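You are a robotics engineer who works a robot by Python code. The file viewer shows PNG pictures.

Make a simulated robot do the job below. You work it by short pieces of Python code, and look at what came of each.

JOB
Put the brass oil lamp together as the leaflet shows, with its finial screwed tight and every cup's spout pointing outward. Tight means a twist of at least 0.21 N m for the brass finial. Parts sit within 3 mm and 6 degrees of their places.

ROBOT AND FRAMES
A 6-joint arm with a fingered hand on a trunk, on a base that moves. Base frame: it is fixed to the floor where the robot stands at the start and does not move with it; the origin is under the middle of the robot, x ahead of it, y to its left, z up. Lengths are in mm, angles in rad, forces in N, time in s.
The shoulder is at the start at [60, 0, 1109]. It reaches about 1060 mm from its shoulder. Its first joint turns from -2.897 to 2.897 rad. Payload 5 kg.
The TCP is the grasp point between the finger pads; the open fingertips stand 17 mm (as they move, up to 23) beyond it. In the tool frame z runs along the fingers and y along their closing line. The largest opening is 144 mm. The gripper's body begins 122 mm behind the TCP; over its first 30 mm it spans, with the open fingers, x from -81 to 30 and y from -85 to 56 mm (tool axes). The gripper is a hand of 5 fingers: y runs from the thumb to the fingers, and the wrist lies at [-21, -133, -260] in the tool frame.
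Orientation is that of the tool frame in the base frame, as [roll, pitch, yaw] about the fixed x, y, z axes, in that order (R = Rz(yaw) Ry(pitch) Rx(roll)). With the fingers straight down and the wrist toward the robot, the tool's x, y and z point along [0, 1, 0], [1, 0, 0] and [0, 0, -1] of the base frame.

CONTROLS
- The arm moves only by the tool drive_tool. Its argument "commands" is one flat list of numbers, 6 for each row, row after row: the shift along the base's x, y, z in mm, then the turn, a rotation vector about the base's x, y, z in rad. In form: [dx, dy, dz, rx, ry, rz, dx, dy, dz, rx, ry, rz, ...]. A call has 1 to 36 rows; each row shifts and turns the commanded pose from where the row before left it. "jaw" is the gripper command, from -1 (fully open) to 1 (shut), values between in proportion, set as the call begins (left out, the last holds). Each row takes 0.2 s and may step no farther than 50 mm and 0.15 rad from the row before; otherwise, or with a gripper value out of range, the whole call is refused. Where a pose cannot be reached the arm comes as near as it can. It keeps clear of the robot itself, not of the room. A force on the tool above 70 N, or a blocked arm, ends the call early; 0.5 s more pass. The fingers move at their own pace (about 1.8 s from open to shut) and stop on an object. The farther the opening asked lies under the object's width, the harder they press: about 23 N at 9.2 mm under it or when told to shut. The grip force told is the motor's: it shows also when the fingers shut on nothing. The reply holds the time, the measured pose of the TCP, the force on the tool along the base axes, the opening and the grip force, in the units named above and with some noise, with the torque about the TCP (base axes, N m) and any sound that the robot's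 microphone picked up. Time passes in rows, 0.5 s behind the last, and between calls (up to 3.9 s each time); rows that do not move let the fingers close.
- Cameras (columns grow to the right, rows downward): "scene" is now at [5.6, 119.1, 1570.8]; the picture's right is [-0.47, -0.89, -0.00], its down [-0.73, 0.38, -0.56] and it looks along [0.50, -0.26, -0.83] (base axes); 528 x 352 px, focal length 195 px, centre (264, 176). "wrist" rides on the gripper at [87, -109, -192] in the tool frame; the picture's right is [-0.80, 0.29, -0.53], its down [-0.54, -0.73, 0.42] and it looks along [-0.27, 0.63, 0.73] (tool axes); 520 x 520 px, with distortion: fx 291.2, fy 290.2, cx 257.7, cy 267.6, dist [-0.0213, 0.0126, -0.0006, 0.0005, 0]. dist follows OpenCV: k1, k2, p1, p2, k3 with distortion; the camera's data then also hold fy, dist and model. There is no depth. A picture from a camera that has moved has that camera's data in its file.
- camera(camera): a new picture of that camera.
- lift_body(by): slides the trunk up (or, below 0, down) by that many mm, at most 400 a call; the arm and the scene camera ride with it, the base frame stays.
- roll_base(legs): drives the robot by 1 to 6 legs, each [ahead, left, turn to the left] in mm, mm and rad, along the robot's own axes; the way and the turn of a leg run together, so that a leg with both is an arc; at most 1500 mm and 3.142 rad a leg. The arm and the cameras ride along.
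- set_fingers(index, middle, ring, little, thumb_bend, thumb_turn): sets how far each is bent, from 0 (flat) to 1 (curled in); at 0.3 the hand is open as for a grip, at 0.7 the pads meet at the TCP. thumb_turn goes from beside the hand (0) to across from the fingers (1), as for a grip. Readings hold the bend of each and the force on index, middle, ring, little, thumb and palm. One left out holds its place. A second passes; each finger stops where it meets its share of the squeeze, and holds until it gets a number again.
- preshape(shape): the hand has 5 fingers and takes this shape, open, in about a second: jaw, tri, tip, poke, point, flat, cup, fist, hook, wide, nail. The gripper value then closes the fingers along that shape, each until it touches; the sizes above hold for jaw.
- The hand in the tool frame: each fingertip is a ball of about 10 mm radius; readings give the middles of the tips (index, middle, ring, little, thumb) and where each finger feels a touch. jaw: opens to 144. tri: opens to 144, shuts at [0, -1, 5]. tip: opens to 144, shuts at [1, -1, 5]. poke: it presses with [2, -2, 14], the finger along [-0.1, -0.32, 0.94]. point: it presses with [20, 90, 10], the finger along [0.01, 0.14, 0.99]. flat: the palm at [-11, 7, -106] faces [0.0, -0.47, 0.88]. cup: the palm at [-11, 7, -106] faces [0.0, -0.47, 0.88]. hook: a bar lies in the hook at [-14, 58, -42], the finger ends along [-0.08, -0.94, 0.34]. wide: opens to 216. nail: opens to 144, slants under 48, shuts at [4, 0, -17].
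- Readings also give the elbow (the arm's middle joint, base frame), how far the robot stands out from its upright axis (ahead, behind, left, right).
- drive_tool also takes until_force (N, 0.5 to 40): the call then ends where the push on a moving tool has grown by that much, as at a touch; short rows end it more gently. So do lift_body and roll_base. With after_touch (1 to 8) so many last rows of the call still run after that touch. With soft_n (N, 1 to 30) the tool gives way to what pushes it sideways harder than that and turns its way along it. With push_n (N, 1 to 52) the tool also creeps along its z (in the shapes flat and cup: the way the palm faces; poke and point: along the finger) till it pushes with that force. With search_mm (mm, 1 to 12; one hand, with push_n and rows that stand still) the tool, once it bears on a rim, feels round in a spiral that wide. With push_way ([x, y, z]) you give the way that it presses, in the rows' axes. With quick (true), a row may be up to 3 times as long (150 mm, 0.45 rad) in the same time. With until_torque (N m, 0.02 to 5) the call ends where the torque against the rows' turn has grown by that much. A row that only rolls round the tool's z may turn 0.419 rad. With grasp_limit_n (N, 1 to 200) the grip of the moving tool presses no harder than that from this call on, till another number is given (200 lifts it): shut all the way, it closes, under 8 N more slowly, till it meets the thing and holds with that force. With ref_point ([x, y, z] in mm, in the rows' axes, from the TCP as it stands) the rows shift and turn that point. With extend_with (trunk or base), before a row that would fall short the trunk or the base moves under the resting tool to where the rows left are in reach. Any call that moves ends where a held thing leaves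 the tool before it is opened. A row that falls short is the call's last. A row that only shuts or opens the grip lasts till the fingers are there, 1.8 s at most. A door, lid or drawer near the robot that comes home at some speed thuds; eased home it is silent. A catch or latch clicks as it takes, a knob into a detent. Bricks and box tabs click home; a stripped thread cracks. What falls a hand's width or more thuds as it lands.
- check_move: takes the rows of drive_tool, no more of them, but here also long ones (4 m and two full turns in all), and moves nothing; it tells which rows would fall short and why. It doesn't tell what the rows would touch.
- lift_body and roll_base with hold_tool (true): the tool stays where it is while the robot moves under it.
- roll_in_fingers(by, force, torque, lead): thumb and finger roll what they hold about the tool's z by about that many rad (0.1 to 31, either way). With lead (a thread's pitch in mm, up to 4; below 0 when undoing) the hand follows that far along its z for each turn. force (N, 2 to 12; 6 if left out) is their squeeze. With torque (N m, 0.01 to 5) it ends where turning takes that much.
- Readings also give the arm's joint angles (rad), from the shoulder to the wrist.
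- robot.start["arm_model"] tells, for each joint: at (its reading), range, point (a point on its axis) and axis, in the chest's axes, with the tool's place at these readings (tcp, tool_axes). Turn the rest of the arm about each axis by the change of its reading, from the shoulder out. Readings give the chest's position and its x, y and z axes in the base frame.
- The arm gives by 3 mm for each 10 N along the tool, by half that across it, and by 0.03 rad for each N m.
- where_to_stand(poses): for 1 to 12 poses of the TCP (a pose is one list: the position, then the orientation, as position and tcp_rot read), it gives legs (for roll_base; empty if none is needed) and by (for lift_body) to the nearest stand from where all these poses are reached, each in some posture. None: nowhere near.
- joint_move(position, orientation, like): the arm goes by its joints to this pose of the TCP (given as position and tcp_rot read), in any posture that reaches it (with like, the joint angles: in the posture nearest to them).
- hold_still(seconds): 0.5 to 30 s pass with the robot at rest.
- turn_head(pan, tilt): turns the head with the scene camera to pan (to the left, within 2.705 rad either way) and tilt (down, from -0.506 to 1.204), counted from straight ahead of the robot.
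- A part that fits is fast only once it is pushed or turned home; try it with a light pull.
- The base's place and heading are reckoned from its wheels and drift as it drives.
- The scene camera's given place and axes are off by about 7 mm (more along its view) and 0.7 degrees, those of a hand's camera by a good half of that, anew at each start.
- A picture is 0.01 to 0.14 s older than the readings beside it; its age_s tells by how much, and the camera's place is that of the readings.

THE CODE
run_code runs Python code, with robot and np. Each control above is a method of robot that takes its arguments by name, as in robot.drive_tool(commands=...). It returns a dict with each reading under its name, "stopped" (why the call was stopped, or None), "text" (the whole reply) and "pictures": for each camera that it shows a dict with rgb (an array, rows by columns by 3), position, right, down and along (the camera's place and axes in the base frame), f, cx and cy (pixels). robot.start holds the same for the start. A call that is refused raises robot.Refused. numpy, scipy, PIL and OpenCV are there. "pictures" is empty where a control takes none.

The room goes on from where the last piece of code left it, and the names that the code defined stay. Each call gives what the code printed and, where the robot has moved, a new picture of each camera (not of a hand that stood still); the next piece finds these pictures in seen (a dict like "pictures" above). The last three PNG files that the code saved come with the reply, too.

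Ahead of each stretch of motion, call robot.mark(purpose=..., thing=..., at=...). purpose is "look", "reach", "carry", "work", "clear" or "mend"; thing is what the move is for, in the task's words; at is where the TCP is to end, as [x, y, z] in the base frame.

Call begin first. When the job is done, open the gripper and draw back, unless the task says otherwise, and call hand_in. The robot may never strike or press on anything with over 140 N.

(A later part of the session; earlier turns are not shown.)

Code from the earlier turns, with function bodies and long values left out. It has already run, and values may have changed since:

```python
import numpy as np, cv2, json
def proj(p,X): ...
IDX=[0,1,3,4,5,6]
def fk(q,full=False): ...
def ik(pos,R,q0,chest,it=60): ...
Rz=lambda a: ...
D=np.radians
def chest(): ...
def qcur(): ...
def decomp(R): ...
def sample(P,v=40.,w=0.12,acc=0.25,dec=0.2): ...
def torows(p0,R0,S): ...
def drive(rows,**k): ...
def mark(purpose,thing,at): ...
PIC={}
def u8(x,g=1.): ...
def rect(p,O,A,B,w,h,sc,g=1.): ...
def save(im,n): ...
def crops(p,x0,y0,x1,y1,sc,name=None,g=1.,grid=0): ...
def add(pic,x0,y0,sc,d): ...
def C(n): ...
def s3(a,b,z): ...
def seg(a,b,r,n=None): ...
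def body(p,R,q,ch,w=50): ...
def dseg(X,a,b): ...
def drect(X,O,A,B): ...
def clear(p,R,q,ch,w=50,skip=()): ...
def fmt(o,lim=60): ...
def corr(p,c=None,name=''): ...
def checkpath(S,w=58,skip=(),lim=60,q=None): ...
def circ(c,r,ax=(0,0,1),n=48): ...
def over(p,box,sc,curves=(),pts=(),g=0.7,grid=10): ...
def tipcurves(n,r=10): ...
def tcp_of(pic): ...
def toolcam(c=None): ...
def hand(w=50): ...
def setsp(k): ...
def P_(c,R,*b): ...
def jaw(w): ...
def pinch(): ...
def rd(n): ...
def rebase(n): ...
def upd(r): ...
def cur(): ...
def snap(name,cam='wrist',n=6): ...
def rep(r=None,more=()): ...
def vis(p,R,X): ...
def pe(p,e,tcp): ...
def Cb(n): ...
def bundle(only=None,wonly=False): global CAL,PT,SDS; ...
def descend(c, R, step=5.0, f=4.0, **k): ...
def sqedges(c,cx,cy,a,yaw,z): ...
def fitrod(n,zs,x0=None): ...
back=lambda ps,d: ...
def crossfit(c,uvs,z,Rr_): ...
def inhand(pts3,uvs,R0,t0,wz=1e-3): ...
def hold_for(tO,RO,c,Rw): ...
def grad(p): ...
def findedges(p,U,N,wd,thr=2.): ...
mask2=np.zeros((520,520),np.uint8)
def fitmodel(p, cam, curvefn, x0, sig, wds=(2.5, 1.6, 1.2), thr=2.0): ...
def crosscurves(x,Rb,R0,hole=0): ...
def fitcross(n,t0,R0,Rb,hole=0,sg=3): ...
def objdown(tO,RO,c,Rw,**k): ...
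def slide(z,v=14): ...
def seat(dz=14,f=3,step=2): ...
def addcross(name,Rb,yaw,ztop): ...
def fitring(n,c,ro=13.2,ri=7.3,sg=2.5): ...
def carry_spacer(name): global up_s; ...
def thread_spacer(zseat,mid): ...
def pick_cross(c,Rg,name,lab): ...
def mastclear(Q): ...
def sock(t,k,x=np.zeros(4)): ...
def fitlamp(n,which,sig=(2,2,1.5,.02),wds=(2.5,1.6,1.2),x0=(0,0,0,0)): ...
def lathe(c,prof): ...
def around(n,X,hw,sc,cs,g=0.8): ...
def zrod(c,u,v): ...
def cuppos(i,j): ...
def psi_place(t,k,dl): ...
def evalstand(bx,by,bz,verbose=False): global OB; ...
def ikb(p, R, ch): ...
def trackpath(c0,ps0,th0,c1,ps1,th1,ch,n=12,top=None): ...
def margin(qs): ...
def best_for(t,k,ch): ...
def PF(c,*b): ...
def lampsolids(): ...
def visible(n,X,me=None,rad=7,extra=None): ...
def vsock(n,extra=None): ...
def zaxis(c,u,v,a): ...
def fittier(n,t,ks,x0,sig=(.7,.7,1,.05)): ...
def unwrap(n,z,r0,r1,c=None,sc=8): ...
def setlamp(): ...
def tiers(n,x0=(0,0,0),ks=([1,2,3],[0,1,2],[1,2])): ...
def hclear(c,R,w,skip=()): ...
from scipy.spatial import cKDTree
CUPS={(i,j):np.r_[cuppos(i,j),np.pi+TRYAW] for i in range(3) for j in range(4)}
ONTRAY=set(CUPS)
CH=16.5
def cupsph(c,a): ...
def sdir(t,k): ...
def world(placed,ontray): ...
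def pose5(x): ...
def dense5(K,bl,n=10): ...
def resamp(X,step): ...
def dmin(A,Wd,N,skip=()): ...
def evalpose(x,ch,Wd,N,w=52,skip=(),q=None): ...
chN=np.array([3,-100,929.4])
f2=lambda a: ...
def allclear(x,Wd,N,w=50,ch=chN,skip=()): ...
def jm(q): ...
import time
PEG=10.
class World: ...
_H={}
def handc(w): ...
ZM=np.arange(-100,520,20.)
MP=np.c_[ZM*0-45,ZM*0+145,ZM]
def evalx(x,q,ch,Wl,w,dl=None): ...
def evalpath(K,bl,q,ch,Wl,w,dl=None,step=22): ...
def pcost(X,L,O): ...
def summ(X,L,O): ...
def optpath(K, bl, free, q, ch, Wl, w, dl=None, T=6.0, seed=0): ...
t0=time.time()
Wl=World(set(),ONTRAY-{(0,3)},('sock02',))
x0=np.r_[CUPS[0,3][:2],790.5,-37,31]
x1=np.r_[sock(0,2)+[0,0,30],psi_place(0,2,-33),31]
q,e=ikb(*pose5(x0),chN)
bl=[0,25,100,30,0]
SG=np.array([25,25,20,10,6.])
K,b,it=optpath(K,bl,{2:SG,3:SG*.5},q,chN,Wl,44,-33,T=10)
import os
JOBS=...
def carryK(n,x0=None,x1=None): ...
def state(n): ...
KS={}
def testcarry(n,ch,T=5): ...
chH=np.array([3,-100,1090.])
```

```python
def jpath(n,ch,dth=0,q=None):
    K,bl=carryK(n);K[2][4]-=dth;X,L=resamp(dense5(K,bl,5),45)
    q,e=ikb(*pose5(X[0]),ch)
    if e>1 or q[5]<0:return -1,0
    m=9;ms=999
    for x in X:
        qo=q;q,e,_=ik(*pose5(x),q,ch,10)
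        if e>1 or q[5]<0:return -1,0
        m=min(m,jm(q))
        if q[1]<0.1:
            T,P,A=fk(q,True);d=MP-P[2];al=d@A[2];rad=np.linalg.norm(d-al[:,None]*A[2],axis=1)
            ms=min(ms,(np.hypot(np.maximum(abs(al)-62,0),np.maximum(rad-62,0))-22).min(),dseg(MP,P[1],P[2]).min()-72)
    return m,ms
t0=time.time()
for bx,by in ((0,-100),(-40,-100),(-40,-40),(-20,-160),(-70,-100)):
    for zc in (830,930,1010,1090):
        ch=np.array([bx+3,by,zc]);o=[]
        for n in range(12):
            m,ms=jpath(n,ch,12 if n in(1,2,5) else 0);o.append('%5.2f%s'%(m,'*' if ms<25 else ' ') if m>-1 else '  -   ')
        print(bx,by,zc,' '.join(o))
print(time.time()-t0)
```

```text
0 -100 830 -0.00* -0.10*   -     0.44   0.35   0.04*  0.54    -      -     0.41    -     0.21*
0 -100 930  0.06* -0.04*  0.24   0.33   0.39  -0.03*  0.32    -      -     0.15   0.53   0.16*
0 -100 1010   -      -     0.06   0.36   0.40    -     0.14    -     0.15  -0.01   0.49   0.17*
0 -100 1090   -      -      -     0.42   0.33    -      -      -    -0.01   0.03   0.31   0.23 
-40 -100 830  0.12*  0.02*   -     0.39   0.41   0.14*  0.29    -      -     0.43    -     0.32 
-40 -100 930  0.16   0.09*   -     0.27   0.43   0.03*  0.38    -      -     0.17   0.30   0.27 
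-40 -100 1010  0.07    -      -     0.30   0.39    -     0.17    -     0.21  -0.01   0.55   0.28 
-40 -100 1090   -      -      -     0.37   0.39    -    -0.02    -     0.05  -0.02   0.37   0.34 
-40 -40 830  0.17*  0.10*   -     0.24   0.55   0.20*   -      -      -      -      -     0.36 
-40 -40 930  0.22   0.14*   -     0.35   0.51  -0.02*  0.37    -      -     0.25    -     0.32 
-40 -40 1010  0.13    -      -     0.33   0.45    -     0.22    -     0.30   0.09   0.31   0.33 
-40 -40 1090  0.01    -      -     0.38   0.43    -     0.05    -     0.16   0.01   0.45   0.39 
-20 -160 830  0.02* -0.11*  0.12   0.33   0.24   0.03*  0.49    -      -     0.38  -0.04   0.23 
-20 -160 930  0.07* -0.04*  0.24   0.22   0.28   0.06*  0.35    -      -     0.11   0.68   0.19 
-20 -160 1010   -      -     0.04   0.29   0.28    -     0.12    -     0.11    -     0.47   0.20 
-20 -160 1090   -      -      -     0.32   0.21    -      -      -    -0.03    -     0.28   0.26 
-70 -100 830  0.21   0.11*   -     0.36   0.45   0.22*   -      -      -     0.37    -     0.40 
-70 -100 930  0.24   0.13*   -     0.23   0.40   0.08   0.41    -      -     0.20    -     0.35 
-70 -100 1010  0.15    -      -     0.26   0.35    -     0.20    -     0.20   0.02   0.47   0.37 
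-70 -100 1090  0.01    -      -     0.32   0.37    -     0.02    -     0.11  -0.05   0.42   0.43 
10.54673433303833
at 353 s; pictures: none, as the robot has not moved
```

```python
JOBS=[((0,1),33,31,0,1,[(400,-500,880,-10,14),(375,-330,900,-55,22),(470,-170,895,-66,30)]),
      ((0,3),-33,31,0,2,[(390,-570,860,-42,30),(345,-440,865,-55,31),(365,-335,890,-48,30)]),
      ((1,3),-33,31,0,0,[(560,-620,880,10,16),(610,-510,890,85,22),(635,-385,890,128,30)]),
      ((1,0),34,31,0,3,[(503,-505,845,45,33),(487,-490,880,80,32),(474,-445,889,106,31)]),
      ((1,2),33,32,1,2,[(490,-560,870,36,32),(460,-470,925,50,32),(432,-395,958,62,32)]),
      ((0,0),10,22,1,1,[(400,-470,880,-5,14),(375,-350,950,-40,16),(425,-225,965,-47,22)]),
      ((0,2),0,15,1,3,[(480,-590,880,20,14),(553,-524,956,69,12),(577,-416,963,113,14)]),
      ((1,1),10,12,1,0,[(540,-520,980,-25,8),(585,-400,1080,-85,8),(598,-265,1020,-134,12)]),
      ((2,2),33,10,2,1,[(520,-560,930,15,5),(420,-400,1060,-26,6),(458,-235,1047,-64,12)]),
      ((2,0),35,18,2,3,[(565,-510,870,40,18),(520,-490,980,70,18),(485,-405,1038,101,17)]),
      ((2,3),-15,8,2,0,[(590,-630,910,15,6),(620,-500,1010,80,4),(591,-354,1037,141,6)]),
      ((2,1),10,10,2,2,[(530,-560,900,6,8),(450,-480,1030,0,6),(412,-335,1040,-4,8)])]
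def carryK(n,x0=None,x1=None):
    ij,dl,th,t,k,via=JOBS[n]
    if x0 is None:x0=np.r_[CUPS[ij][:2],790.5,np.degrees(CUPS[ij][3])-180+dl,th]
    if x1 is None:x1=np.r_[sock(t,k)+[0,0,CH-2+PEG+5],psi_place(t,k,dl),th]
    return [x0,x0+[0,0,42,0,0]]+[np.array(v,float) for v in via]+[x1],[0,20,80,80,30,0]
def testcarry(n,ch,T=5,keep=True):
    ij,dl,th,t,k,via=JOBS[n];Wl=World(*state(n),(f'sock{t}{k}',f'arm{t}{k}'));K,bl=carryK(n);q,e=ikb(*pose5(K[0]),ch)
    K,b,it=optpath(K,bl,{2:SG,3:SG,4:SG*.5},q,ch,Wl,44,dl,T=T) if T else (K,0,0);KS[n]=K
    if keep:JOBS[n]=JOBS[n][:5]+([tuple(v) for v in K[2:5]],)
    print(n,JOBS[n][:5],'cost %.0f'%b,'q0',q[IDX].round(2),np.round(K[2:]).astype(int).tolist());print('   ',summ(*evalpath(K,bl,q,ch,Wl,44,dl)))
chN=np.array([-27,-80,900.]);chH=np.array([-27,-80,1020.])
for n in (0,1,2):testcarry(n,chN,18)
```

```text
0 ((0, 1), 33, 31, 0, 1) cost 877 q0 [ 1.11  0.26  1.98  1.05  0.57 -0.99] [[396, -557, 910, -3, 21], [326, -315, 894, -43, 8], [452, -174, 879, -53, 28], [524, -210, 888, -68, 31]]
    L 662 hand 7 tray02@0/31, tip 3 tray02@0/31, arm 93 sock22@16/31, cup 10 tray11@0/31, leaf 311 leaf@31/31, jm 0.25 e 0.0 mast 30 dq 0.33 qend [-0.11  0.36  1.58 -1.38  2.19  2.34]
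1 ((0, 3), -33, 31, 0, 2) cost 542 q0 [ 0.83  0.39  1.8  -1.29  0.72  2.22] [[400, -552, 848, -46, 33], [340, -446, 865, -51, 36], [377, -352, 885, -42, 31], [401, -293, 888, -44, 31]]
    L 438 hand 3 tray02@0/20, tip 2 tray02@0/20, arm 43 sock22@8/20, cup 10 tray13@0/20, leaf 348 leaf@0/20, jm 0.23 e 0.0 mast 30 dq 0.08 qend [ 0.03 -0.21  2.25 -1.31  1.61  2.31]
2 ((1, 3), -33, 31, 0, 0) cost 1282 q0 [ 0.75  0.51  1.62 -1.24  0.82  2.15] [[549, -591, 850, 15, 24], [644, -473, 888, 94, 14], [630, -359, 881, 114, 25], [607, -333, 888, 136, 31]]
    L 819 hand 3 tray12@0/38, tip 2 tray12@0/38, arm 44 fin@38/38, cup 10 tray23@0/38, leaf 174 leaf@38/38, jm 0.12 e 5.6 mast 107 dq 0.23 qend [ 0.66  1.07  0.43 -0.2   2.51 -2.06]
at 353 s; pictures: none, as the robot has not moved
```

```python
testcarry(5,chN,14);testcarry(7,chH,18);testcarry(8,chH,12);testcarry(9,chN,6);testcarry(11,chH,6)
```

```text
5 ((0, 0), 10, 22, 1, 1) cost 494 q0 [ 0.8   0.05  2.19 -0.73  0.26  1.34] [[347, -478, 875, 1, 4], [358, -328, 959, -38, 11], [412, -285, 955, -42, 21], [458, -245, 961, -47, 22]]
    L 425 hand 13 sock23@0/20, tip 22 sock22@20/20, arm 33 cup12@0/20, cup 28 cup12@16/20, leaf 358 leaf@0/20, jm 0.16 e 0.0 mast 28 dq 0.14 qend [-0.03 -0.03  1.83 -1.34  2.01  1.93]
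7 ((1, 1), 10, 12, 1, 0) cost 118687 q0 [ 0.74  0.5   1.87 -1.18  0.37  1.68] [[519, -566, 935, -20, 3], [561, -338, 1092, -93, 32], [594, -243, 1022, -123, 22], [572, -268, 961, -137, 12]]
    L 685 hand -11 fin@19/32, tip 6 fin@23/32, arm 45 sock23@0/32, cup 10 tray21@0/32, leaf 206 leaf@24/32, jm -0.00 e 952.4 mast 107 dq 1.89 qend [ 0.31  0.88  0.77 -1.25  2.86 -3.  ]
8 ((2, 2), 33, 10, 2, 1) cost 675 q0 [ 0.84  0.71  1.51 -0.08  0.3   0.22] [[489, -538, 920, 6, -2], [401, -346, 1064, -43, 19], [461, -249, 1048, -58, 13], [517, -256, 1034, -71, 10]]
    L 587 hand 12 tray21@0/27, tip 5 tray21@0/27, arm 75 fin@12/27, cup 12 crown@27/27, leaf 220 leaf@0/27, jm 0.20 e 0.0 mast 74 dq 0.21 qend [ 0.12  0.42  1.33 -1.37  2.45  1.76]
9 ((2, 0), 35, 18, 2, 3) cost 472 q0 [0.75 0.34 1.79 0.13 0.36 0.11] [[566, -503, 870, 44, 18], [515, -496, 996, 73, 13], [477, -406, 1030, 100, 17], [490, -370, 1034, 111, 18]]
    L 397 hand 11 tray21@0/19, tip 6 tray21@0/19, arm 46 cup12@0/19, cup 12 crown@19/19, leaf 217 leaf@0/19, jm 0.26 e 0.0 mast 107 dq 0.20 qend [ 0.87  0.36  1.15  0.03  2.03 -1.76]
11 ((2, 1), 10, 10, 2, 2) cost 1427 q0 [ 0.66  0.63  1.65 -1.04  0.52  1.49] [[534, -581, 861, 13, 1], [444, -477, 1034, -1, 2], [419, -345, 1030, -10, 9], [447, -299, 1034, -4, 10]]
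    L 477 hand 31 cup23@1/22, tip 26 cup23@17/22, arm -7 cup23@0/22, cup 12 crown@22/22, leaf 232 leaf@0/22, jm 0.28 e 0.0 mast 41 dq 0.16 qend [ 0.23 -0.22  2.09 -1.06  1.29  1.37]
at 353 s; pictures: none, as the robot has not moved
```

```python
JOBS=[((0,3),-33,31,0,0,[(510,-630,870,10,14),(610,-510,890,85,20),(635,-385,890,128,30)]),
      ((1,0),34,31,0,3,[(503,-505,845,45,33),(487,-490,880,80,32),(474,-445,889,106,31)]),
      ((1,2),33,31,0,1,[(420,-557,890,-3,18),(346,-315,894,-43,12),(452,-174,885,-58,28)]),
      ((0,1),33,31,0,2,[(420,-510,860,28,30),(375,-410,880,25,30),(372,-320,890,22,31)]),
      ((0,0),10,26,1,1,[(370,-478,875,1,8),(358,-328,959,-38,11),(412,-255,960,-42,24)]),
      ((0,2),5,18,1,2,[(430,-560,880,10,18),(410,-450,950,28,18),(412,-380,965,37,18)]),
      ((1,3),0,15,1,3,[(510,-620,880,20,14),(553,-524,956,69,12),(577,-416,963,113,14)]),
      ((1,1),15,16,1,0,[(540,-520,980,-25,8),(595,-400,1080,-85,12),(598,-265,1020,-128,16)])]+JOBS[8:]
for n in (0,1):testcarry(n,chest(),8)
for ch in ([-70,-60,900.],[-110,-60,900.],[-110,-100,900.],[-90,-20,930.]):
    print(ch)
    for n in (2,3,4,5,6):testcarry(n,np.array(ch),0)
```

```text
22, -516, 913, 52, 21], [616, -392, 883, 122, 26], [607, -333, 888, 136, 31]]
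    L 811 hand 3 tray02@0/37, tip 2 tray02@0/37, arm 42 fin@37/37, cup 10 tray13@0/37, leaf 174 leaf@37/37, jm 0.36 e 0.0 mast 107 dq 0.22 qend [ 0.81  0.77  1.02 -0.22  2.34 -2.28]
1 ((1, 0), 34, 31, 0, 3) cost 476 q0 [ 1.21  0.23  2.11  1.17  0.63 -1.25] [[509, -514, 820, 42, 38], [488, -442, 895, 87, 29], [468, -455, 874, 103, 30], [483, -416, 888, 113, 31]]
    L 403 hand 8 tray11@0/19, tip 4 tray11@0/19, arm 89 sock12@0/19, cup 10 tray20@0/19, leaf 281 leaf@0/19, jm 0.46 e 0.0 mast 107 dq 0.14 qend [ 1.13  0.59  1.32 -0.05  2.12 -2.15]
[-70, -60, 900.0]
2 ((1, 2), 33, 31, 0, 1) cost 0 q0 [ 1.02  0.57  1.52  0.79  0.58 -0.64] [[420, -557, 890, -3, 18], [346, -315, 894, -43, 12], [452, -174, 885, -58, 28], [524, -210, 888, -68, 31]]
    L 654 hand 8 tray13@0/30, tip 3 tray13@0/30, arm 76 sock22@15/30, cup 10 tray22@0/30, leaf 284 leaf@0/30, jm 0.36 e 0.0 mast 81 dq 0.31 qend [-0.07  0.48  1.41 -1.42  2.23  2.26]
3 ((0, 1), 33, 31, 0, 2) cost 0 q0 [ 1.06  0.36  1.85  0.99  0.54 -0.87] [[420, -510, 860, 28, 30], [375, -410, 880, 25, 30], [372, -320, 890, 22, 31], [401, -293, 888, 22, 31]]
    L 326 hand 7 tray02@0/15, tip 3 tray02@0/15, arm 153 sock22@15/15, cup 10 tray11@0/15, leaf 347 leaf@0/15, jm 0.05 e 0.0 mast -22 dq 0.22 qend [ 0.66 -0.44  2.44  0.07  0.39  0.48]
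4 ((0, 0), 10, 26, 1, 1) cost 0 q0 [ 0.79  0.15  2.09 -0.71  0.2   1.4 ] [[370, -478, 875, 1, 8], [358, -328, 959, -38, 11], [412, -255, 960, -42, 24], [458, -245, 961, -47, 26]]
    L 416 hand 21 sock22@19/19, tip 23 sock22@19/19, arm 70 sock12@0/19, cup 36 sock22@18/19, leaf 358 leaf@0/19, jm 0.10 e 0.0 mast 67 dq 0.17 qend [-0.01  0.07  1.75 -1.36  1.94  2.  ]
5 ((0, 2), 5, 18, 1, 2) cost 0 q0 [ 0.88  0.38  1.73 -0.62  0.45  1.07] [[430, -560, 880, 10, 18], [410, -450, 950, 28, 18], [412, -380, 965, 37, 18], [435, -358, 961, 38, 18]]
    L 338 hand 21 sock23@16/16, tip 25 sock23@16/16, arm 131 cup03@0/16, cup 39 sock23@16/16, leaf 363 leaf@0/16, jm 0.31 e 0.0 mast 65 dq 0.12 qend [ 0.74 -0.19  1.97  0.04  0.79 -0.08]
6 ((1, 3), 0, 15, 1, 3) cost 0 q0 [ 0.84  0.64  1.31 -0.71  0.72  1.05] [[510, -620, 880, 20, 14], [553, -524, 956, 69, 12], [577, -416, 963, 113, 14], [549, -382, 961, 123, 15]]
    L 608 hand 23 sock20@28/28, tip 26 sock20@28/28, arm 116 cup12@0/28, cup 10 tray23@0/28, leaf 278 leaf@24/28, jm 0.27 e 0.0 mast 107 dq 0.15 qend [ 0.76  0.81  0.63 -0.06  2.16 -1.9 ]
[-110, -60, 900.0]
2 ((1, 2), 33, 31, 0, 1) cost 0 q0 [ 0.97  0.63  1.43  0.71  0.56 -0.51] [[420, -557, 890, -3, 18], [346, -315, 894, -43, 12], [452, -174, 885, -58, 28], [524, -210, 888, -68, 31]]
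    L 654 hand 8 tray13@0/30, tip 3 tray13@0/30, arm 76 sock22@15/30, cup 10 tray22@0/30, leaf 284 leaf@0/30, jm 0.38 e 0.0 mast 107 dq 0.30 qend [-0.07  0.6   1.22 -1.49  2.31  2.16]
3 ((0, 1), 33, 31, 0, 2) cost 0 q0 [ 0.99  0.41  1.78  0.95  0.5  -0.75] [[420, -510, 860, 28, 30], [375, -410, 880, 25, 30], [372, -320, 890, 22, 31], [401, -293, 888, 22, 31]]
    L 326 hand 7 tray02@0/15, tip 3 tray02@0/15, arm 153 sock22@15/15, cup 10 tray11@0/15, leaf 347 leaf@0/15, jm 0.15 e 0.0 mast 4 dq 0.22 qend [ 0.58 -0.34  2.36 -0.1   0.35  0.71]
4 ((0, 0), 10, 26, 1, 1) cost 0 q0 [ 0.73  0.22  2.   -0.8   0.25  1.5 ] [[370, -478, 875, 1, 8], [358, -328, 959, -38, 11], [412, -255, 960, -42, 24], [458, -245, 961, -47, 26]]
    L 416 hand 21 sock22@19/19, tip 23 sock22@19/19, arm 70 sock12@0/19, cup 36 sock22@18/19, leaf 358 leaf@0/19, jm 0.15 e 0.0 mast 99 dq 0.15 qend [-0.01  0.18  1.61 -1.37  1.97  1.97]
5 ((0, 2), 5, 18, 1, 2) cost 0 q0 [ 0.83  0.45  1.63 -0.66  0.51  1.12] [[430, -560, 880, 10, 18], [410, -450, 950, 28, 18], [412, -380, 965, 37, 18], [435, -358, 961, 38, 18]]
    L 338 hand 21 sock23@16/16, tip 25 sock23@16/16, arm 131 cup03@0/16, cup 39 sock23@16/16, leaf 363 leaf@0/16, jm 0.39 e 0.0 mast 92 dq 0.10 qend [ 0.68 -0.1   1.89 -0.02  0.77  0.03]
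6 ((1, 3), 0, 15, 1, 3) cost 0 q0 [ 0.79  0.73  1.17 -0.73  0.8   1.04] [[510, -620, 880, 20, 14], [553, -524, 956, 69, 12], [577, -416, 963, 113, 14], [549, -382, 961, 123, 15]]
    L 608 hand 23 sock20@28/28, tip 26 sock20@28/28, arm 114 cup12@0/28, cup 10 tray23@0/28, leaf 278 leaf@24/28, jm -0.09 e 20.1 mast 107 dq 0.29 qend [ 0.72  1.06  0.19 -0.15  2.35 -1.86]
[-110, -100, 900.0]
2 ((1, 2), 33, 31, 0, 1) cost 0 q0 [ 0.93  0.54  1.57  0.78  0.49 -0.53] [[420, -557, 890, -3, 18], [346, -315, 894, -43, 12], [452, -174, 885, -58, 28], [524, -210, 888, -68, 31]]
    L 654 hand 8 tray13@0/30, tip 3 tray13@0/30, arm 76 sock22@15/30, cup 10 tray22@0/30, leaf 284 leaf@0/30, jm 0.32 e 0.0 mast 102 dq 0.33 qend [-0.13  0.61  1.2  -1.51  2.39  2.15]
3 ((0, 1), 33, 31, 0, 2) cost 0 q0 [ 0.95  0.33  1.89  1.03  0.44 -0.78] [[420, -510, 860, 28, 30], [375, -410, 880, 25, 30], [372, -320, 890, 22, 31], [401, -293, 888, 22, 31]]
    L 326 hand 7 tray02@0/15, tip 3 tray02@0/15, arm 153 sock22@15/15, cup 10 tray11@0/15, leaf 347 leaf@0/15, jm 0.08 e 0.0 mast -19 dq 0.24 qend [ 0.47 -0.4   2.41 -0.37  0.39  1.03]
4 ((0, 0), 10, 26, 1, 1) cost 0 q0 [ 0.66  0.16  2.08 -0.98  0.28  1.71] [[370, -478, 875, 1, 8], [358, -328, 959, -38, 11], [412, -255, 960, -42, 24], [458, -245, 961, -47, 26]]
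    L 416 hand 21 sock22@19/19, tip 23 sock22@19/19, arm 70 sock12@0/19, cup 36 sock22@18/19, leaf 358 leaf@0/19, jm 0.18 e 0.0 mast 89 dq 0.16 qend [-0.09  0.18  1.61 -1.39  2.04  1.99]
5 ((0, 2), 5, 18, 1, 2) cost 0 q0 [ 0.78  0.38  1.74 -0.75  0.5   1.25] [[430, -560, 880, 10, 18], [410, -450, 950, 28, 18], [412, -380, 965, 37, 18], [435, -358, 961, 38, 18]]
    L 338 hand 21 sock23@16/16, tip 25 sock23@16/16, arm 131 cup03@0/16, cup 39 sock23@16/16, leaf 363 leaf@0/16, jm 0.32 e 0.0 mast 63 dq 0.10 qend [ 0.6  -0.17  1.95 -0.1   0.76  0.16]
6 ((1, 3), 0, 15, 1, 3) cost 0 q0 [ 0.75  0.64  1.32 -0.78  0.77  1.16] [[510, -620, 880, 20, 14], [553, -524, 956, 69, 12], [577, -416, 963, 113, 14], [549, -382, 961, 123, 15]]
    L 608 hand 23 sock20@28/28, tip 26 sock20@28/28, arm 121 cup12@0/28, cup 10 tray23@0/28, leaf 278 leaf@24/28, jm 0.23 e 0.0 mast 107 dq 0.15 qend [ 0.68  0.83  0.58 -0.02  2.1  -1.79]
[-90, -20, 930.0]
2 ((1, 2), 33, 31, 0, 1) cost 0 q0 [ 1.03  0.73  1.34  0.75  0.6  -0.61] [[420, -557, 890, -3, 18], [346, -315, 894, -43, 12], [452, -174, 885, -58, 28], [524, -210, 888, -68, 31]]
    L 654 hand 8 tray13@0/30, tip 3 tray13@0/30, arm 76 sock22@15/30, cup 10 tray22@0/30, leaf 284 leaf@0/30, jm 0.34 e 0.0 mast 107 dq 0.31 qend [-0.    0.55  1.37 -1.39  2.12  2.29]
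3 ((0, 1), 33, 31, 0, 2) cost 0 q0 [ 1.06  0.51  1.71  1.    0.54 -0.88] [[420, -510, 860, 28, 30], [375, -410, 880, 25, 30], [372, -320, 890, 22, 31], [401, -293, 888, 22, 31]]
    L 326 hand 7 tray02@0/15, tip 3 tray02@0/15, arm 153 sock22@15/15, cup 10 tray11@0/15, leaf 347 leaf@0/15, jm 0.18 e 0.0 mast 35 dq 0.22 qend [ 0.72 -0.27  2.38  0.36  0.28  0.21]
4 ((0, 0), 10, 26, 1, 1) cost 0 q0 [ 0.82  0.3   1.98 -0.75  0.15  1.45] [[370, -478, 875, 1, 8], [358, -328, 959, -38, 11], [412, -255, 960, -42, 24], [458, -245, 961, -47, 26]]
    L 416 hand 21 sock22@19/19, tip 23 sock22@19/19, arm 70 sock12@0/19, cup 36 sock22@18/19, leaf 358 leaf@0/19, jm 0.05 e 0.0 mast 96 dq 0.21 qend [ 0.07  0.14  1.73 -1.32  1.81  2.05]
5 ((0, 2), 5, 18, 1, 2) cost 0 q0 [ 0.9   0.53  1.58 -0.59  0.43  1.05] [[430, -560, 880, 10, 18], [410, -450, 950, 28, 18], [412, -380, 965, 37, 18], [435, -358, 961, 38, 18]]
    L 338 hand 21 sock23@16/16, tip 25 sock23@16/16, arm 131 cup03@0/16, cup 39 sock23@16/16, leaf 363 leaf@0/16, jm 0.33 e 0.0 mast 107 dq 0.12 qend [ 0.78 -0.05  1.91  0.12  0.71 -0.15]
6 ((1, 3), 0, 15, 1, 3) cost 0 q0 [ 0.85  0.81  1.11 -0.68  0.74  0.99] [[510, -620, 880, 20, 14], [553, -524, 956, 69, 12], [577, -416, 963, 113, 14], [549, -382, 961, 123, 15]]
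    L 608 hand 23 sock20@28/28, tip 26 sock20@28/28, arm 113 cup12@0/28, cup 10 tray23@0/28, leaf 278 leaf@24/28, jm 0.09 e 18.0 mast 107 dq 0.15 qend [ 0.78  1.02  0.34 -0.1   2.26 -1.92]
at 353 s; pictures: none, as the robot has not moved
```

```python
JOBS=[((0,2),-33,31,0,0,[(520,-590,870,5,14),(622,-516,905,60,20),(620,-392,886,124,27)]),
      ((1,0),34,31,0,3,[(503,-510,845,45,34),(487,-490,880,80,32),(474,-445,889,106,31)]),
      ((1,2),33,31,0,1,[(420,-557,890,-3,18),(346,-315,894,-43,12),(452,-174,885,-58,28)]),
      ((0,1),-30,28,0,2,[(400,-545,850,-40,30),(340,-446,865,-51,34),(377,-352,885,-42,29)]),
      ((0,0),10,26,1,1,[(370,-478,875,1,8),(358,-328,959,-38,11),(412,-255,960,-42,24)]),
      ((0,3),5,18,1,2,[(430,-590,880,10,18),(410,-450,950,28,18),(412,-380,965,37,18)]),
      ((1,3),0,15,1,3,[(510,-620,880,20,14),(553,-524,956,69,12),(577,-416,963,113,14)]),
      ((1,1),15,16,1,0,[(540,-520,980,-25,8),(595,-400,1080,-85,12),(598,-265,1020,-128,16)])]+JOBS[8:]
def x5():
    p,R=cur();a=decomp(R);return np.r_[pinch(),a[0],a[1]]
def pickx(n,dz=0.):
    ij,dl,th=JOBS[n][:3];return np.r_[CUPS[ij][:2],790.5+dz,np.degrees(CUPS[ij][3])-180+dl,th]
def rows5(K,bl,v=42.,w=0.13,**k):
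    p0,R0=cur();X=dense5(K,bl,14);P=[pose5(x) for x in X];P[0]=(p0,R0);S=sample(P,v,w,**k);return torows(p0,R0,S),S
def chk(rows):
    out=[]
    r=robot.check_move(commands=[float(x) for x in np.array(rows).ravel()]);print('check:',r['text'][:300])
Wl=World(set(),ONTRAY);x0=x5();xp=pickx(0,36)
K=[x0,x0+[-5,-75,3,0,0],np.r_[470,-520,1010,25,4],np.r_[442,-600,900,-28,18],xp];bl=[0,50,100,60,0]
K,b,it=optpath(K,bl,{2:SG,3:SG*.7},qcur(),chest(),Wl,48,None,T=10);print(it,b,np.round(K));print(summ(*evalpath(K,bl,qcur(),chest(),Wl,48)))
rows,S=rows5(K,bl);print(len(rows));chk(rows)
X,L,O=evalpath(K,bl,qcur(),chest(),Wl,48)
for x,o in zip(X,O):print(x.round(),o['q'][IDX].round(2),f2(o['hand']),f2(o['arm']))
```

```text
129 773.9845410828386 [[ 505. -314. 1052.   85.   -0.]
 [ 500. -389. 1055.   85.   -0.]
 [ 469. -450.  988.   20.    9.]
 [ 470. -550.  854.  -21.   20.]
 [ 439. -607.  826.  -37.   31.]]
L 597 hand 4 fin@0/28, tip 4 crown@0/28, arm 54 sock23@28/28, leaf 344 leaf@26/28, jm 0.23 e 0.0 mast 39 dq 0.21 qend [ 0.99  0.16  2.09 -1.36  0.55  2.29]
22
check: every row is in reach
fingertips at the last pose, as now bent (base frame): [[417.0, -636.0, 826.0], [403.0, -573.0, 882.0], [386.0, -554.0, 881.0], [373.0, -542.0, 880.0], [460.0, -577.0, 828.0]]
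[ 505. -314. 1052.   85.   -0.] [ 0.91 -0.27  1.85  0.13  1.35 -1.31] 4 fin 142 fin
[ 504. -335. 1053.   85.   -0.] [ 0.95 -0.22  1.8   0.13  1.37 -1.36] 20 fin 146 fin
[ 502. -356. 1053.   84.   -0.] [ 0.99 -0.18  1.76  0.14  1.38 -1.39] 33 fin 152 fin
[ 500. -377. 1051.   81.    0.] [ 1.01 -0.14  1.74  0.14  1.37 -1.37] 47 crown 157 fin
[ 497. -392. 1047.   77.    1.] [ 1.03 -0.13  1.74  0.14  1.32 -1.29] 54 sock23 159 fin
[ 494. -400. 1042.   72.    2.] [ 1.04 -0.14  1.75  0.14  1.27 -1.2 ] 52 sock23 157 fin
[ 492. -405. 1037.   67.    2.] [ 1.04 -0.15  1.78  0.13  1.22 -1.1 ] 49 sock23 155 fin
[ 490. -410. 1032.   62.    3.] [ 1.04 -0.16  1.8   0.12  1.17 -1.  ] 46 sock23 152 fin
[ 488. -414. 1027.   58.    4.] [ 1.03 -0.17  1.82  0.1   1.12 -0.9 ] 43 sock23 148 fin
[ 485. -419. 1022.   53.    5.] [ 1.03 -0.18  1.85  0.08  1.07 -0.79] 40 sock23 145 fin
[ 483. -423. 1017.   48.    5.] [ 1.02 -0.19  1.87  0.05  1.03 -0.67] 38 sock23 142 fin
[ 481. -428. 1012.   43.    6.] [ 1.02 -0.2   1.89  0.02  0.99 -0.56] 36 sock23 138 fin
[ 479. -433. 1006.   39.    7.] [ 1.01 -0.2   1.91 -0.02  0.94 -0.43] 35 sock23 134 fin
[ 477. -439.  999.   34.    8.] [ 1.01 -0.21  1.93 -0.06  0.9  -0.31] 34 sock23 129 fin
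[ 475. -445.  991.   29.    8.] [ 1.   -0.2   1.95 -0.11  0.86 -0.18] 35 sock23 125 fin
[ 474. -452.  983.   25.    9.] [ 0.99 -0.2   1.97 -0.15  0.83 -0.04] 36 sock23 119 fin
[ 472. -459.  974.   20.   10.] [ 0.99 -0.19  1.99 -0.21  0.79  0.1 ] 37 sock23 114 fin
[ 471. -468.  963.   15.   11.] [ 0.98 -0.18  2.01 -0.27  0.75  0.24] 36 sock23 109 fin
[ 471. -476.  952.   10.   12.] [ 0.97 -0.16  2.02 -0.34  0.72  0.4 ] 35 sock23 103 fin
[ 470. -486.  939.    6.   13.] [ 0.97 -0.14  2.04 -0.41  0.68  0.56] 38 sock23 97 fin
[ 470. -497.  925.    1.   15.] [ 0.96 -0.12  2.05 -0.49  0.65  0.73] 44 sock23 92 fin
[ 470. -508.  910.   -4.   16.] [ 0.96 -0.08  2.06 -0.58  0.62  0.91] 53 sock23 88 fin
[ 470. -520.  895.   -9.   17.] [ 0.95 -0.05  2.07 -0.68  0.6   1.1 ] 66 sock23 79 sock23
[ 469. -532.  880.  -13.   19.] [ 0.95 -0.01  2.07 -0.78  0.58  1.29] 67 sock03 69 sock23
[ 466. -545.  867.  -18.   21.] [ 0.95  0.03  2.08 -0.89  0.57  1.48] 64 sock23 62 sock23
[ 462. -559.  854.  -23.   23.] [ 0.95  0.06  2.08 -0.99  0.56  1.67] 61 sock23 59 sock23
[ 456. -574.  844.  -28.   25.] [ 0.96  0.1   2.08 -1.1   0.55  1.87] 54 tray11 57 sock23
[ 448. -590.  835.  -32.   28.] [ 0.98  0.13  2.09 -1.23  0.55  2.07] 44 tray11 57 sock23
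[ 439. -607.  826.  -37.   31.] [ 0.99  0.16  2.09 -1.36  0.55  2.29] 38 tray01 54 sock23
at 353 s; pictures: scene, wrist
```

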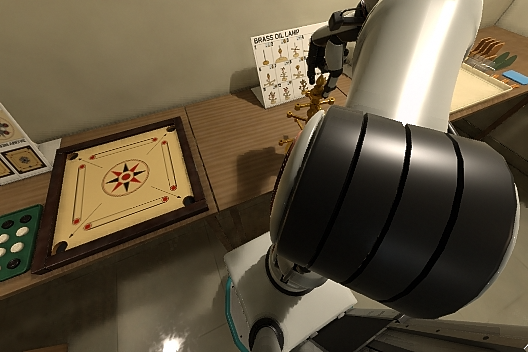

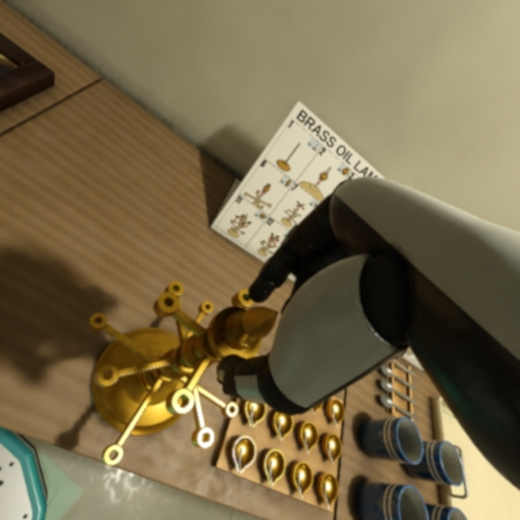

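```python
K=[x0,x0+[-5,-80,5,0,0],np.r_[470,-495,1005,22,6],np.r_[450,-590,880,-27,20],xp];bl=[0,50,100,60,0]
print(summ(*evalpath(K,bl,qcur(),chest(),Wl,48)))
rows,S=rows5(K,bl)
mark('reach','cup 1',pose5(pickx(0))[0])
r=drive(rows,jaw=jaw(47));rep();print(qcur()[IDX],chest())
snap('W62');c=C('W62')
cv=[circ(CUPS[ij][:3],22) for ij in sorted(ONTRAY)]
save(over(c,(0,60,420,480),2.4,cv,pts=[pinch()],grid=50),'a.png')
```

```text
L 611 hand 4 fin@0/28, tip 4 crown@0/28, arm 54 sock23@28/28, leaf 351 leaf@28/28, jm 0.23 e 0.0 mast 39 dq 0.33 qend [ 0.99  0.16  2.09 -1.36  0.55  2.29]
t 358.0 pinch [ 437.3 -605.8  826.4] ang [-37.   31.2   0. ] F [0.2, -0.5, -0.3] T [-0.01, 0.01, 0.02] w 47.5 g 0.0 ff [0.1, 0.1, 0.0, 0.0] tips [0.3, 33.8, 6.4] [-0.3, -35.4, 3.5] stop None
[ 0.981  0.157  2.1   -1.367  0.55   2.299] [ 93.3 -43.  929.4]
at 358 s; pictures: scene, wrist, a.png
```

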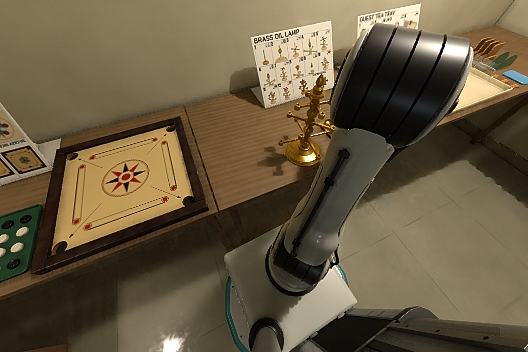

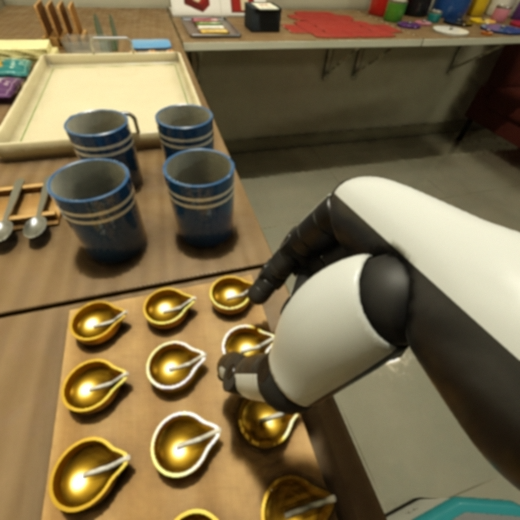

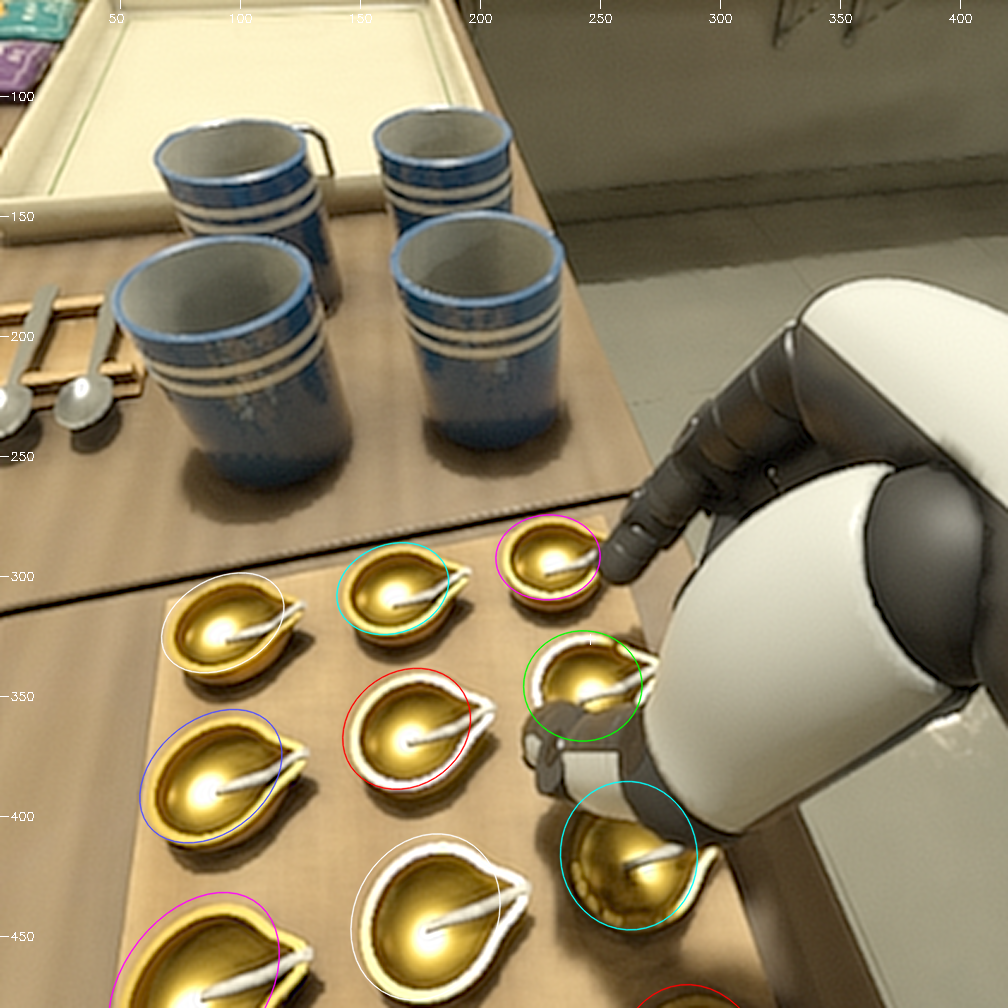

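```python
def topview(n,c,z,half=40,sc=10,g=0.8,curves=()):
    O=np.array([c[0]+half,c[1]+half,z]);im=rect(C(n),O,[0,-1,0],[-1,0,0],2*half,2*half,sc,g).copy()
    cols=[(255,0,0),(0,255,255),(0,255,0),(255,0,255)]
    for i,cv in enumerate(curves):
        u=np.c_[O[1]-cv[:,1],O[0]-cv[:,0]]*sc*16;cv2.polylines(im,[u.astype(np.int32)],False,cols[i%4],1,cv2.LINE_AA,4)
    for d in range(0,2*half+1,10):cv2.line(im,(d*sc,0),(d*sc,6),(255,255,255));cv2.line(im,(0,d*sc),(6,d*sc),(255,255,255))
    return im
ims=[topview(n,CUPS[ij],792.5,40,6,curves=[circ(CUPS[ij][:3],22)]) for n,ij in(('W62',(1,1)),('W62',(1,2)),('W62',(0,2)),('W62',(2,1)),('W59',(0,0)),('W59',(0,2)))]
save(np.vstack([np.hstack(ims[:3]),np.hstack(ims[3:])]),'a.png')
crops(C('W62'),140,330,300,490,6,'b.png',0.8,20)
```

```text
at 358 s; pictures: a.png, b.png
```

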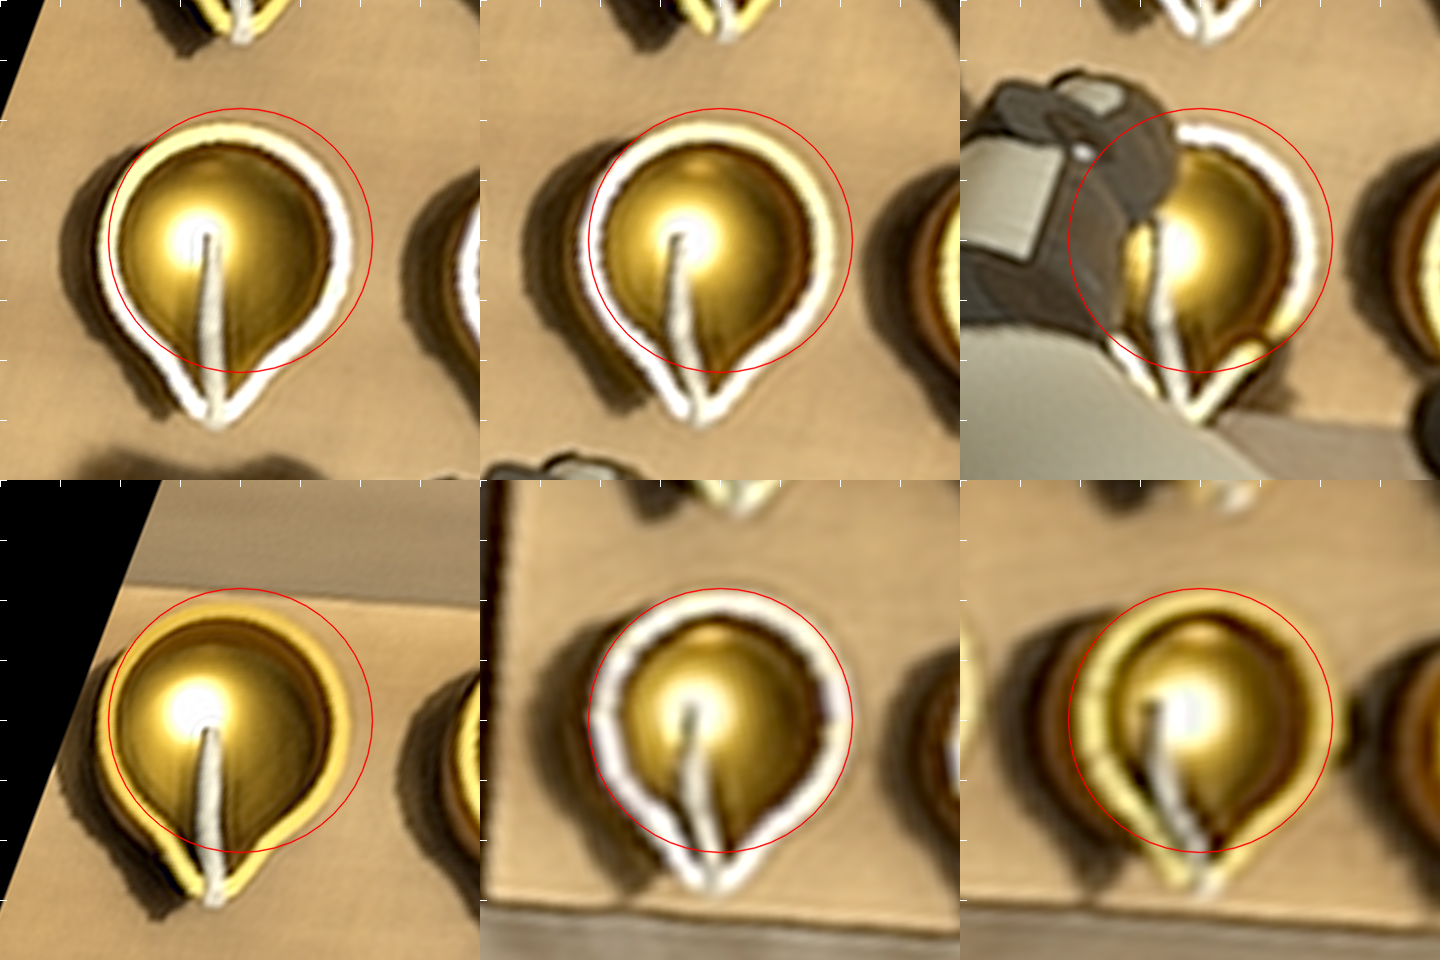

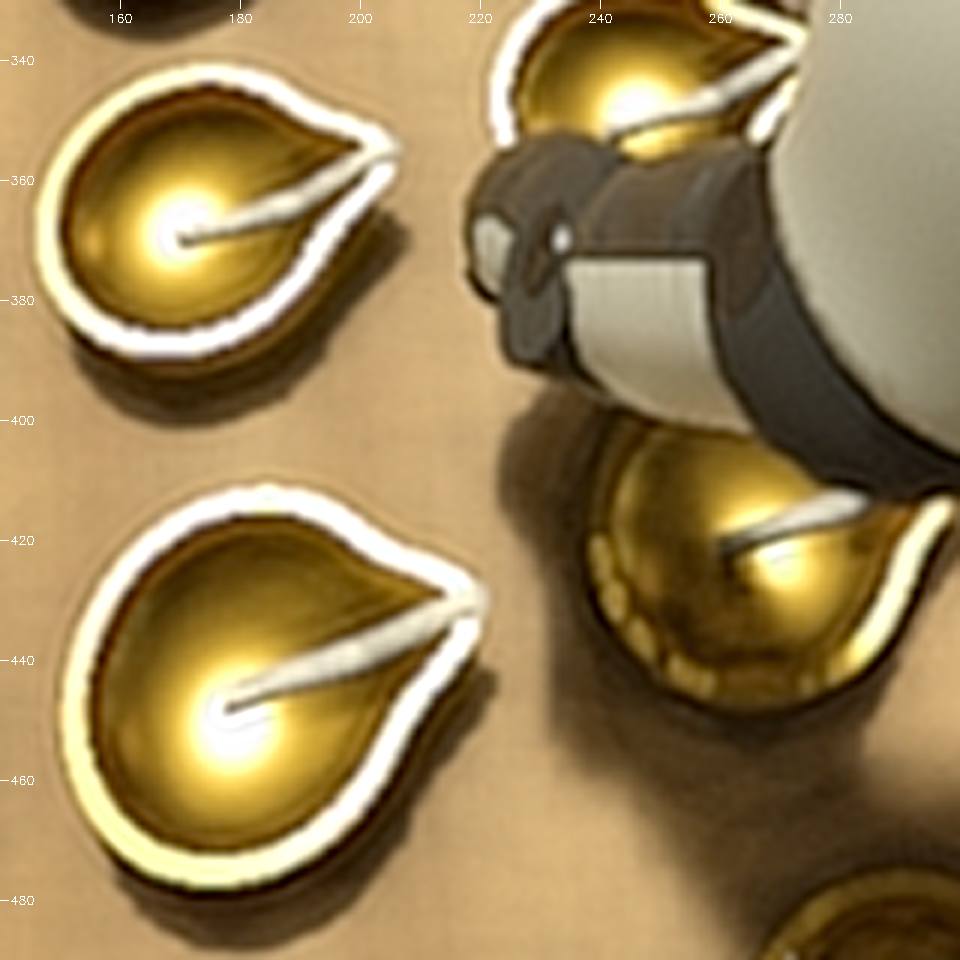

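```python
TH_=np.r_[np.linspace(-np.pi,-0.8,26)[:-1],np.linspace(-0.8,0.8,25),np.linspace(0.8,np.pi,26)[1:]]
SHP=np.array([19.2,9.5,0.36,1.5,1.3]) # mid radius, spout, width, half rim, exponent
def rimloc(sh=None):
    sh=SHP if sh is None else sh
    r=sh[0]+sh[1]*np.exp(-np.abs(TH_/sh[2])**sh[4]);M=np.c_[r*np.cos(TH_),r*np.sin(TH_)];T=np.gradient(M,axis=0);Nn=np.c_[T[:,1],-T[:,0]];Nn/=np.linalg.norm(Nn,axis=1)[:,None]
    a=TH_>0.13;b=TH_<-0.13;a2=TH_>0.2;b2=TH_<-0.2
    z=lambda X:np.c_[X,np.zeros(len(X))]
    return [z((M+sh[3]*Nn)[a]),z((M+sh[3]*Nn)[b]),z((M-sh[3]*Nn)[a2]),z((M-sh[3]*Nn)[b2])]
def rim(x,sh=None,R=None):
    R=Rz(x[3]) if R is None else R
    return [np.array(x[:3])+c@R.T for c in rimloc(sh)]
res={}
for ij in((1,1),(2,1),(1,2),(2,2),(1,3)):
    x0=np.r_[CUPS[ij][:2]+[-1.5,2],CUPS[ij][3],SHP]
    f=lambda y:rim([y[0],y[1],792.5,y[2]],y[3:])
    x,st=fitmodel(PIC['W62'],C('W62'),f,x0,np.array([3,3,.1,1,2,.1,.4,.4]),(1.8,1.4,1.1,1.0));res[ij]=x;print(ij,x[:2].round(1),np.degrees(x[2]).round(1),x[3:].round(2),st)
ims=[topview('W62',CUPS[ij],792.5,40,6,curves=rim([res[ij][0],res[ij][1],792.5,res[ij][2]],res[ij][3:])) for ij in((1,1),(2,1),(1,2))]
save(np.hstack(ims),'a.png')
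```

```text
(1, 1) [ 505.5 -549. ] 176.3 [19.51  8.22  0.3   1.62  1.84] (141, 141, 0.2)
(2, 1) [ 569.8 -553.4] 175.8 [19.5   8.7   0.3   1.4   1.82] (136, 141, 0.26)
(1, 2) [ 501.4 -609.2] 176.4 [19.5   8.45  0.29  1.77  1.76] (141, 141, 0.2)
(2, 2) [ 565.8 -613.7] 175.5 [19.51  8.35  0.31  1.53  1.86] (127, 141, 0.23)
(1, 3) [ 497.4 -669.5] 176.2 [19.49  8.69  0.31  1.79  1.5 ] (122, 141, 0.23)
at 358 s; pictures: a.png
```

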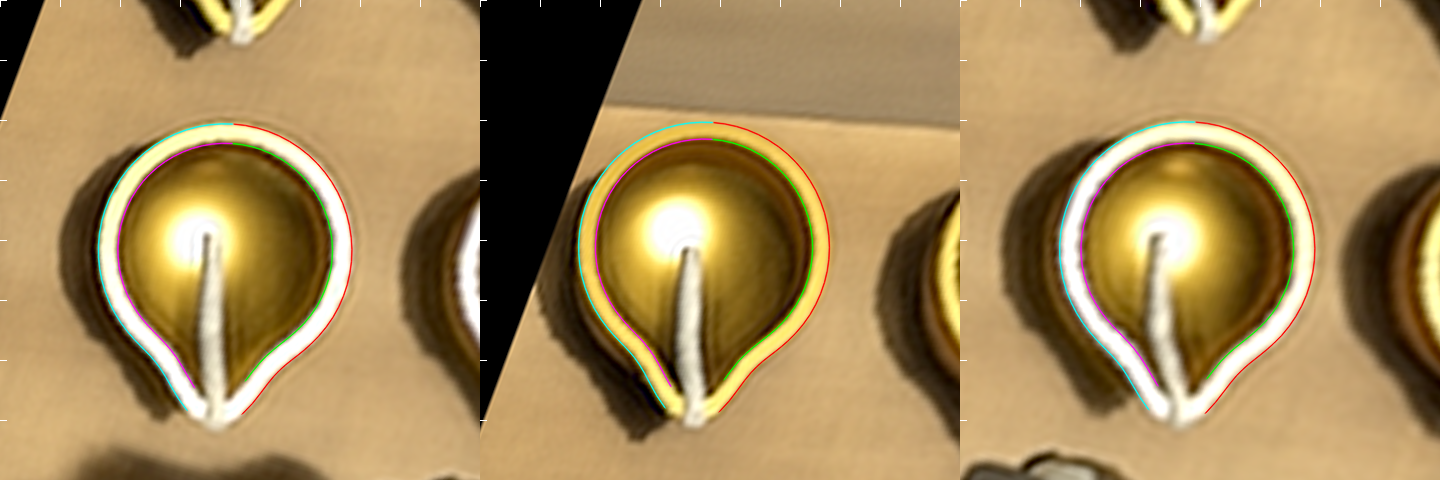

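```python
SHP=np.array([19.5,8.5,0.30,1.55,1.8])
def grid(y,ijs,z,px=64.45,py=60.35):
    return {ij:np.r_[y[:2]+Rz(y[2])[:2,:2]@[px*(ij[0]-1),-py*(ij[1]-1)],z,np.pi+y[2]] for ij in ijs}
def viscups(n,ijs):
    c=C(n);o=[]
    for ij in ijs:
        u=proj(c,circ(CUPS[ij][:3],20,n=12))
        if (u>6).all() and (u<514).all() and not mask2[u[:,1].astype(int),u[:,0].astype(int)].any() and visible(n,CUPS[ij][:3],rad=25):o.append(ij)
    return o
G={}
for n in('W62','W59','W61','W60','W13','W14','W22','W26','W37','W24'):
    ijs=viscups(n,sorted(CUPS))
    if len(ijs)<2:continue
    f=lambda y:[c for v in grid(y,ijs,792.5,64.45*y[3],60.35*y[3]).values() for c in rim(v)]
    best=None
    for d in([0,0],[1.5,-2.5],[0,-2],[1.5,0]):
        x,st=fitmodel(PIC[n],C(n),f,np.r_[np.array([505.5,-549])+d,D(-3.9),1.],np.array([3,3,.02,.01]),(1.2,1.0,0.9))
        if best is None or st[0]/(st[2]+.1)>best[1][0]/(best[1][2]+.1):best=(x,st)
    x,st=best;G[n]=x;cp=C(n)['position'];d=np.r_[x[:2],792.5]-cp
    print(n,len(ijs),x[:2].round(1),np.degrees(x[2]).round(2),x[3].round(4),st,'dxy/dz',(d[:2]/d[2]).round(2))
```

```text
W62 7 [ 505.6 -549. ] -3.91 1.0002 (842, 987, 0.28) dxy/dz [-0.11  0.2 ]
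W59 5 [ 507.7 -551.2] -3.88 1.0026 (399, 705, 0.35) dxy/dz [-0.27  0.62]
W61 6 [ 507.  -551.9] -3.94 1.0022 (437, 846, 0.29) dxy/dz [-0.22  0.73]
W60 8 [ 506.4 -550.2] -3.96 0.9992 (585, 1128, 0.26) dxy/dz [-0.26  0.68]
W13 2 [ 505.4 -549.7] -4.2 0.994 (159, 282, 0.33) dxy/dz [0.28 1.28]
W22 3 [ 506.2 -551.3] -3.93 1.0015 (255, 423, 0.34) dxy/dz [0.3  1.09]
W26 4 [ 506.9 -549.8] -4.04 0.9986 (265, 564, 0.36) dxy/dz [0.24 1.04]
W37 11 [ 504.8 -550.2] -4.08 0.9914 (903, 1551, 0.43) dxy/dz [1.58 2.21]
W24 12 [ 503.7 -550.4] -4.22 0.9985 (975, 1692, 0.42) dxy/dz [2.   1.79]
at 358 s; pictures: none, as the robot has not moved
```

```python
ZR=793.7;SHP=np.array([19.4,8.45,0.30,1.55,1.8])
def fitgrid(n,y0=None,ijs=None,wds=(1.6,1.2,1.0),search=2.):
    ijs=ijs or viscups(n,sorted(ONTRAY))
    y0=np.r_[CUPS[1,1][:2],CUPS[1,1][3]-np.pi] if y0 is None else np.array(y0,float)
    f=lambda y:[c for v in grid(y,ijs,ZR,64.05,60.0).values() for c in rim(v)]
    best=None
    for d in ([[0,0]]+([[a*search,b*search] for a,b in((1,1),(1,-1),(-1,1),(-1,-1))] if search else [])):
        x,st=fitmodel(PIC[n],C(n),f,y0+np.r_[d,0],np.array([3,3,.02]),wds)
        if best is None or st[0]/(st[2]+.1)>best[1][0]/(best[1][2]+.1):best=(x,st)
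    x,st=best;print(n,'grid',ijs,x[:2].round(1),np.degrees(x[2]).round(2),st);CUPS.update(grid(x,list(CUPS),ZR,64.05,60.0));return x
fitgrid('W62',[505.5,-548.8,D(-3.9)])
def fitcup(n,x0,sig=(1.5,1.5,.01,.06),wds=(1.5,1.2,1.0)):
    x,st=fitmodel(PIC[n],C(n),rim,x0,np.array(sig),wds);print(n,'cup',x[:3].round(1),np.degrees(x[3]).round(1),st);return x
print(CUPS[0,2]);fitcup('W62',CUPS[0,2])
ZP=792.
def pickx(n,dz=0.):
    ij,dl,th=JOBS[n][:3];return np.r_[CUPS[ij][:2],ZP+dz,np.degrees(CUPS[ij][3])-180+dl,th]
x=pickx(0);R=pose5(x)[1]
r=descend(x[:3],R,step=5,f=3.5,m=2);rep()
snap('W63');c=C('W63')
cv=[k for ij in sorted(ONTRAY) for k in rim(CUPS[ij])]
save(over(c,(150,230,330,430),5,cv,pts=[pinch()],grid=20),'a.png')
```

```text
W62 grid [(0, 3), (1, 1), (1, 2), (1, 3), (2, 1), (2, 2), (2, 3)] [ 505.5 -548.8] -3.91 (841, 987, 0.29)
[ 437.469 -604.326  793.7      3.073]
W62 cup [ 437.5 -604.5  793.7] 176.9 (65, 141, 0.39)
t 360.0 pinch [ 439.7 -605.3  792.4] ang [-37.   31.2   0. ] F [-0.4, 0.4, -0.5] T [0.03, 0.02, -0.01] w 47.5 g 0.1 ff [0.0, 0.1, 0.1, 0.0] tips [0.3, 33.8, 6.4] [-0.3, -35.4, 3.5] stop None
at 360 s; pictures: scene, wrist, a.png
```

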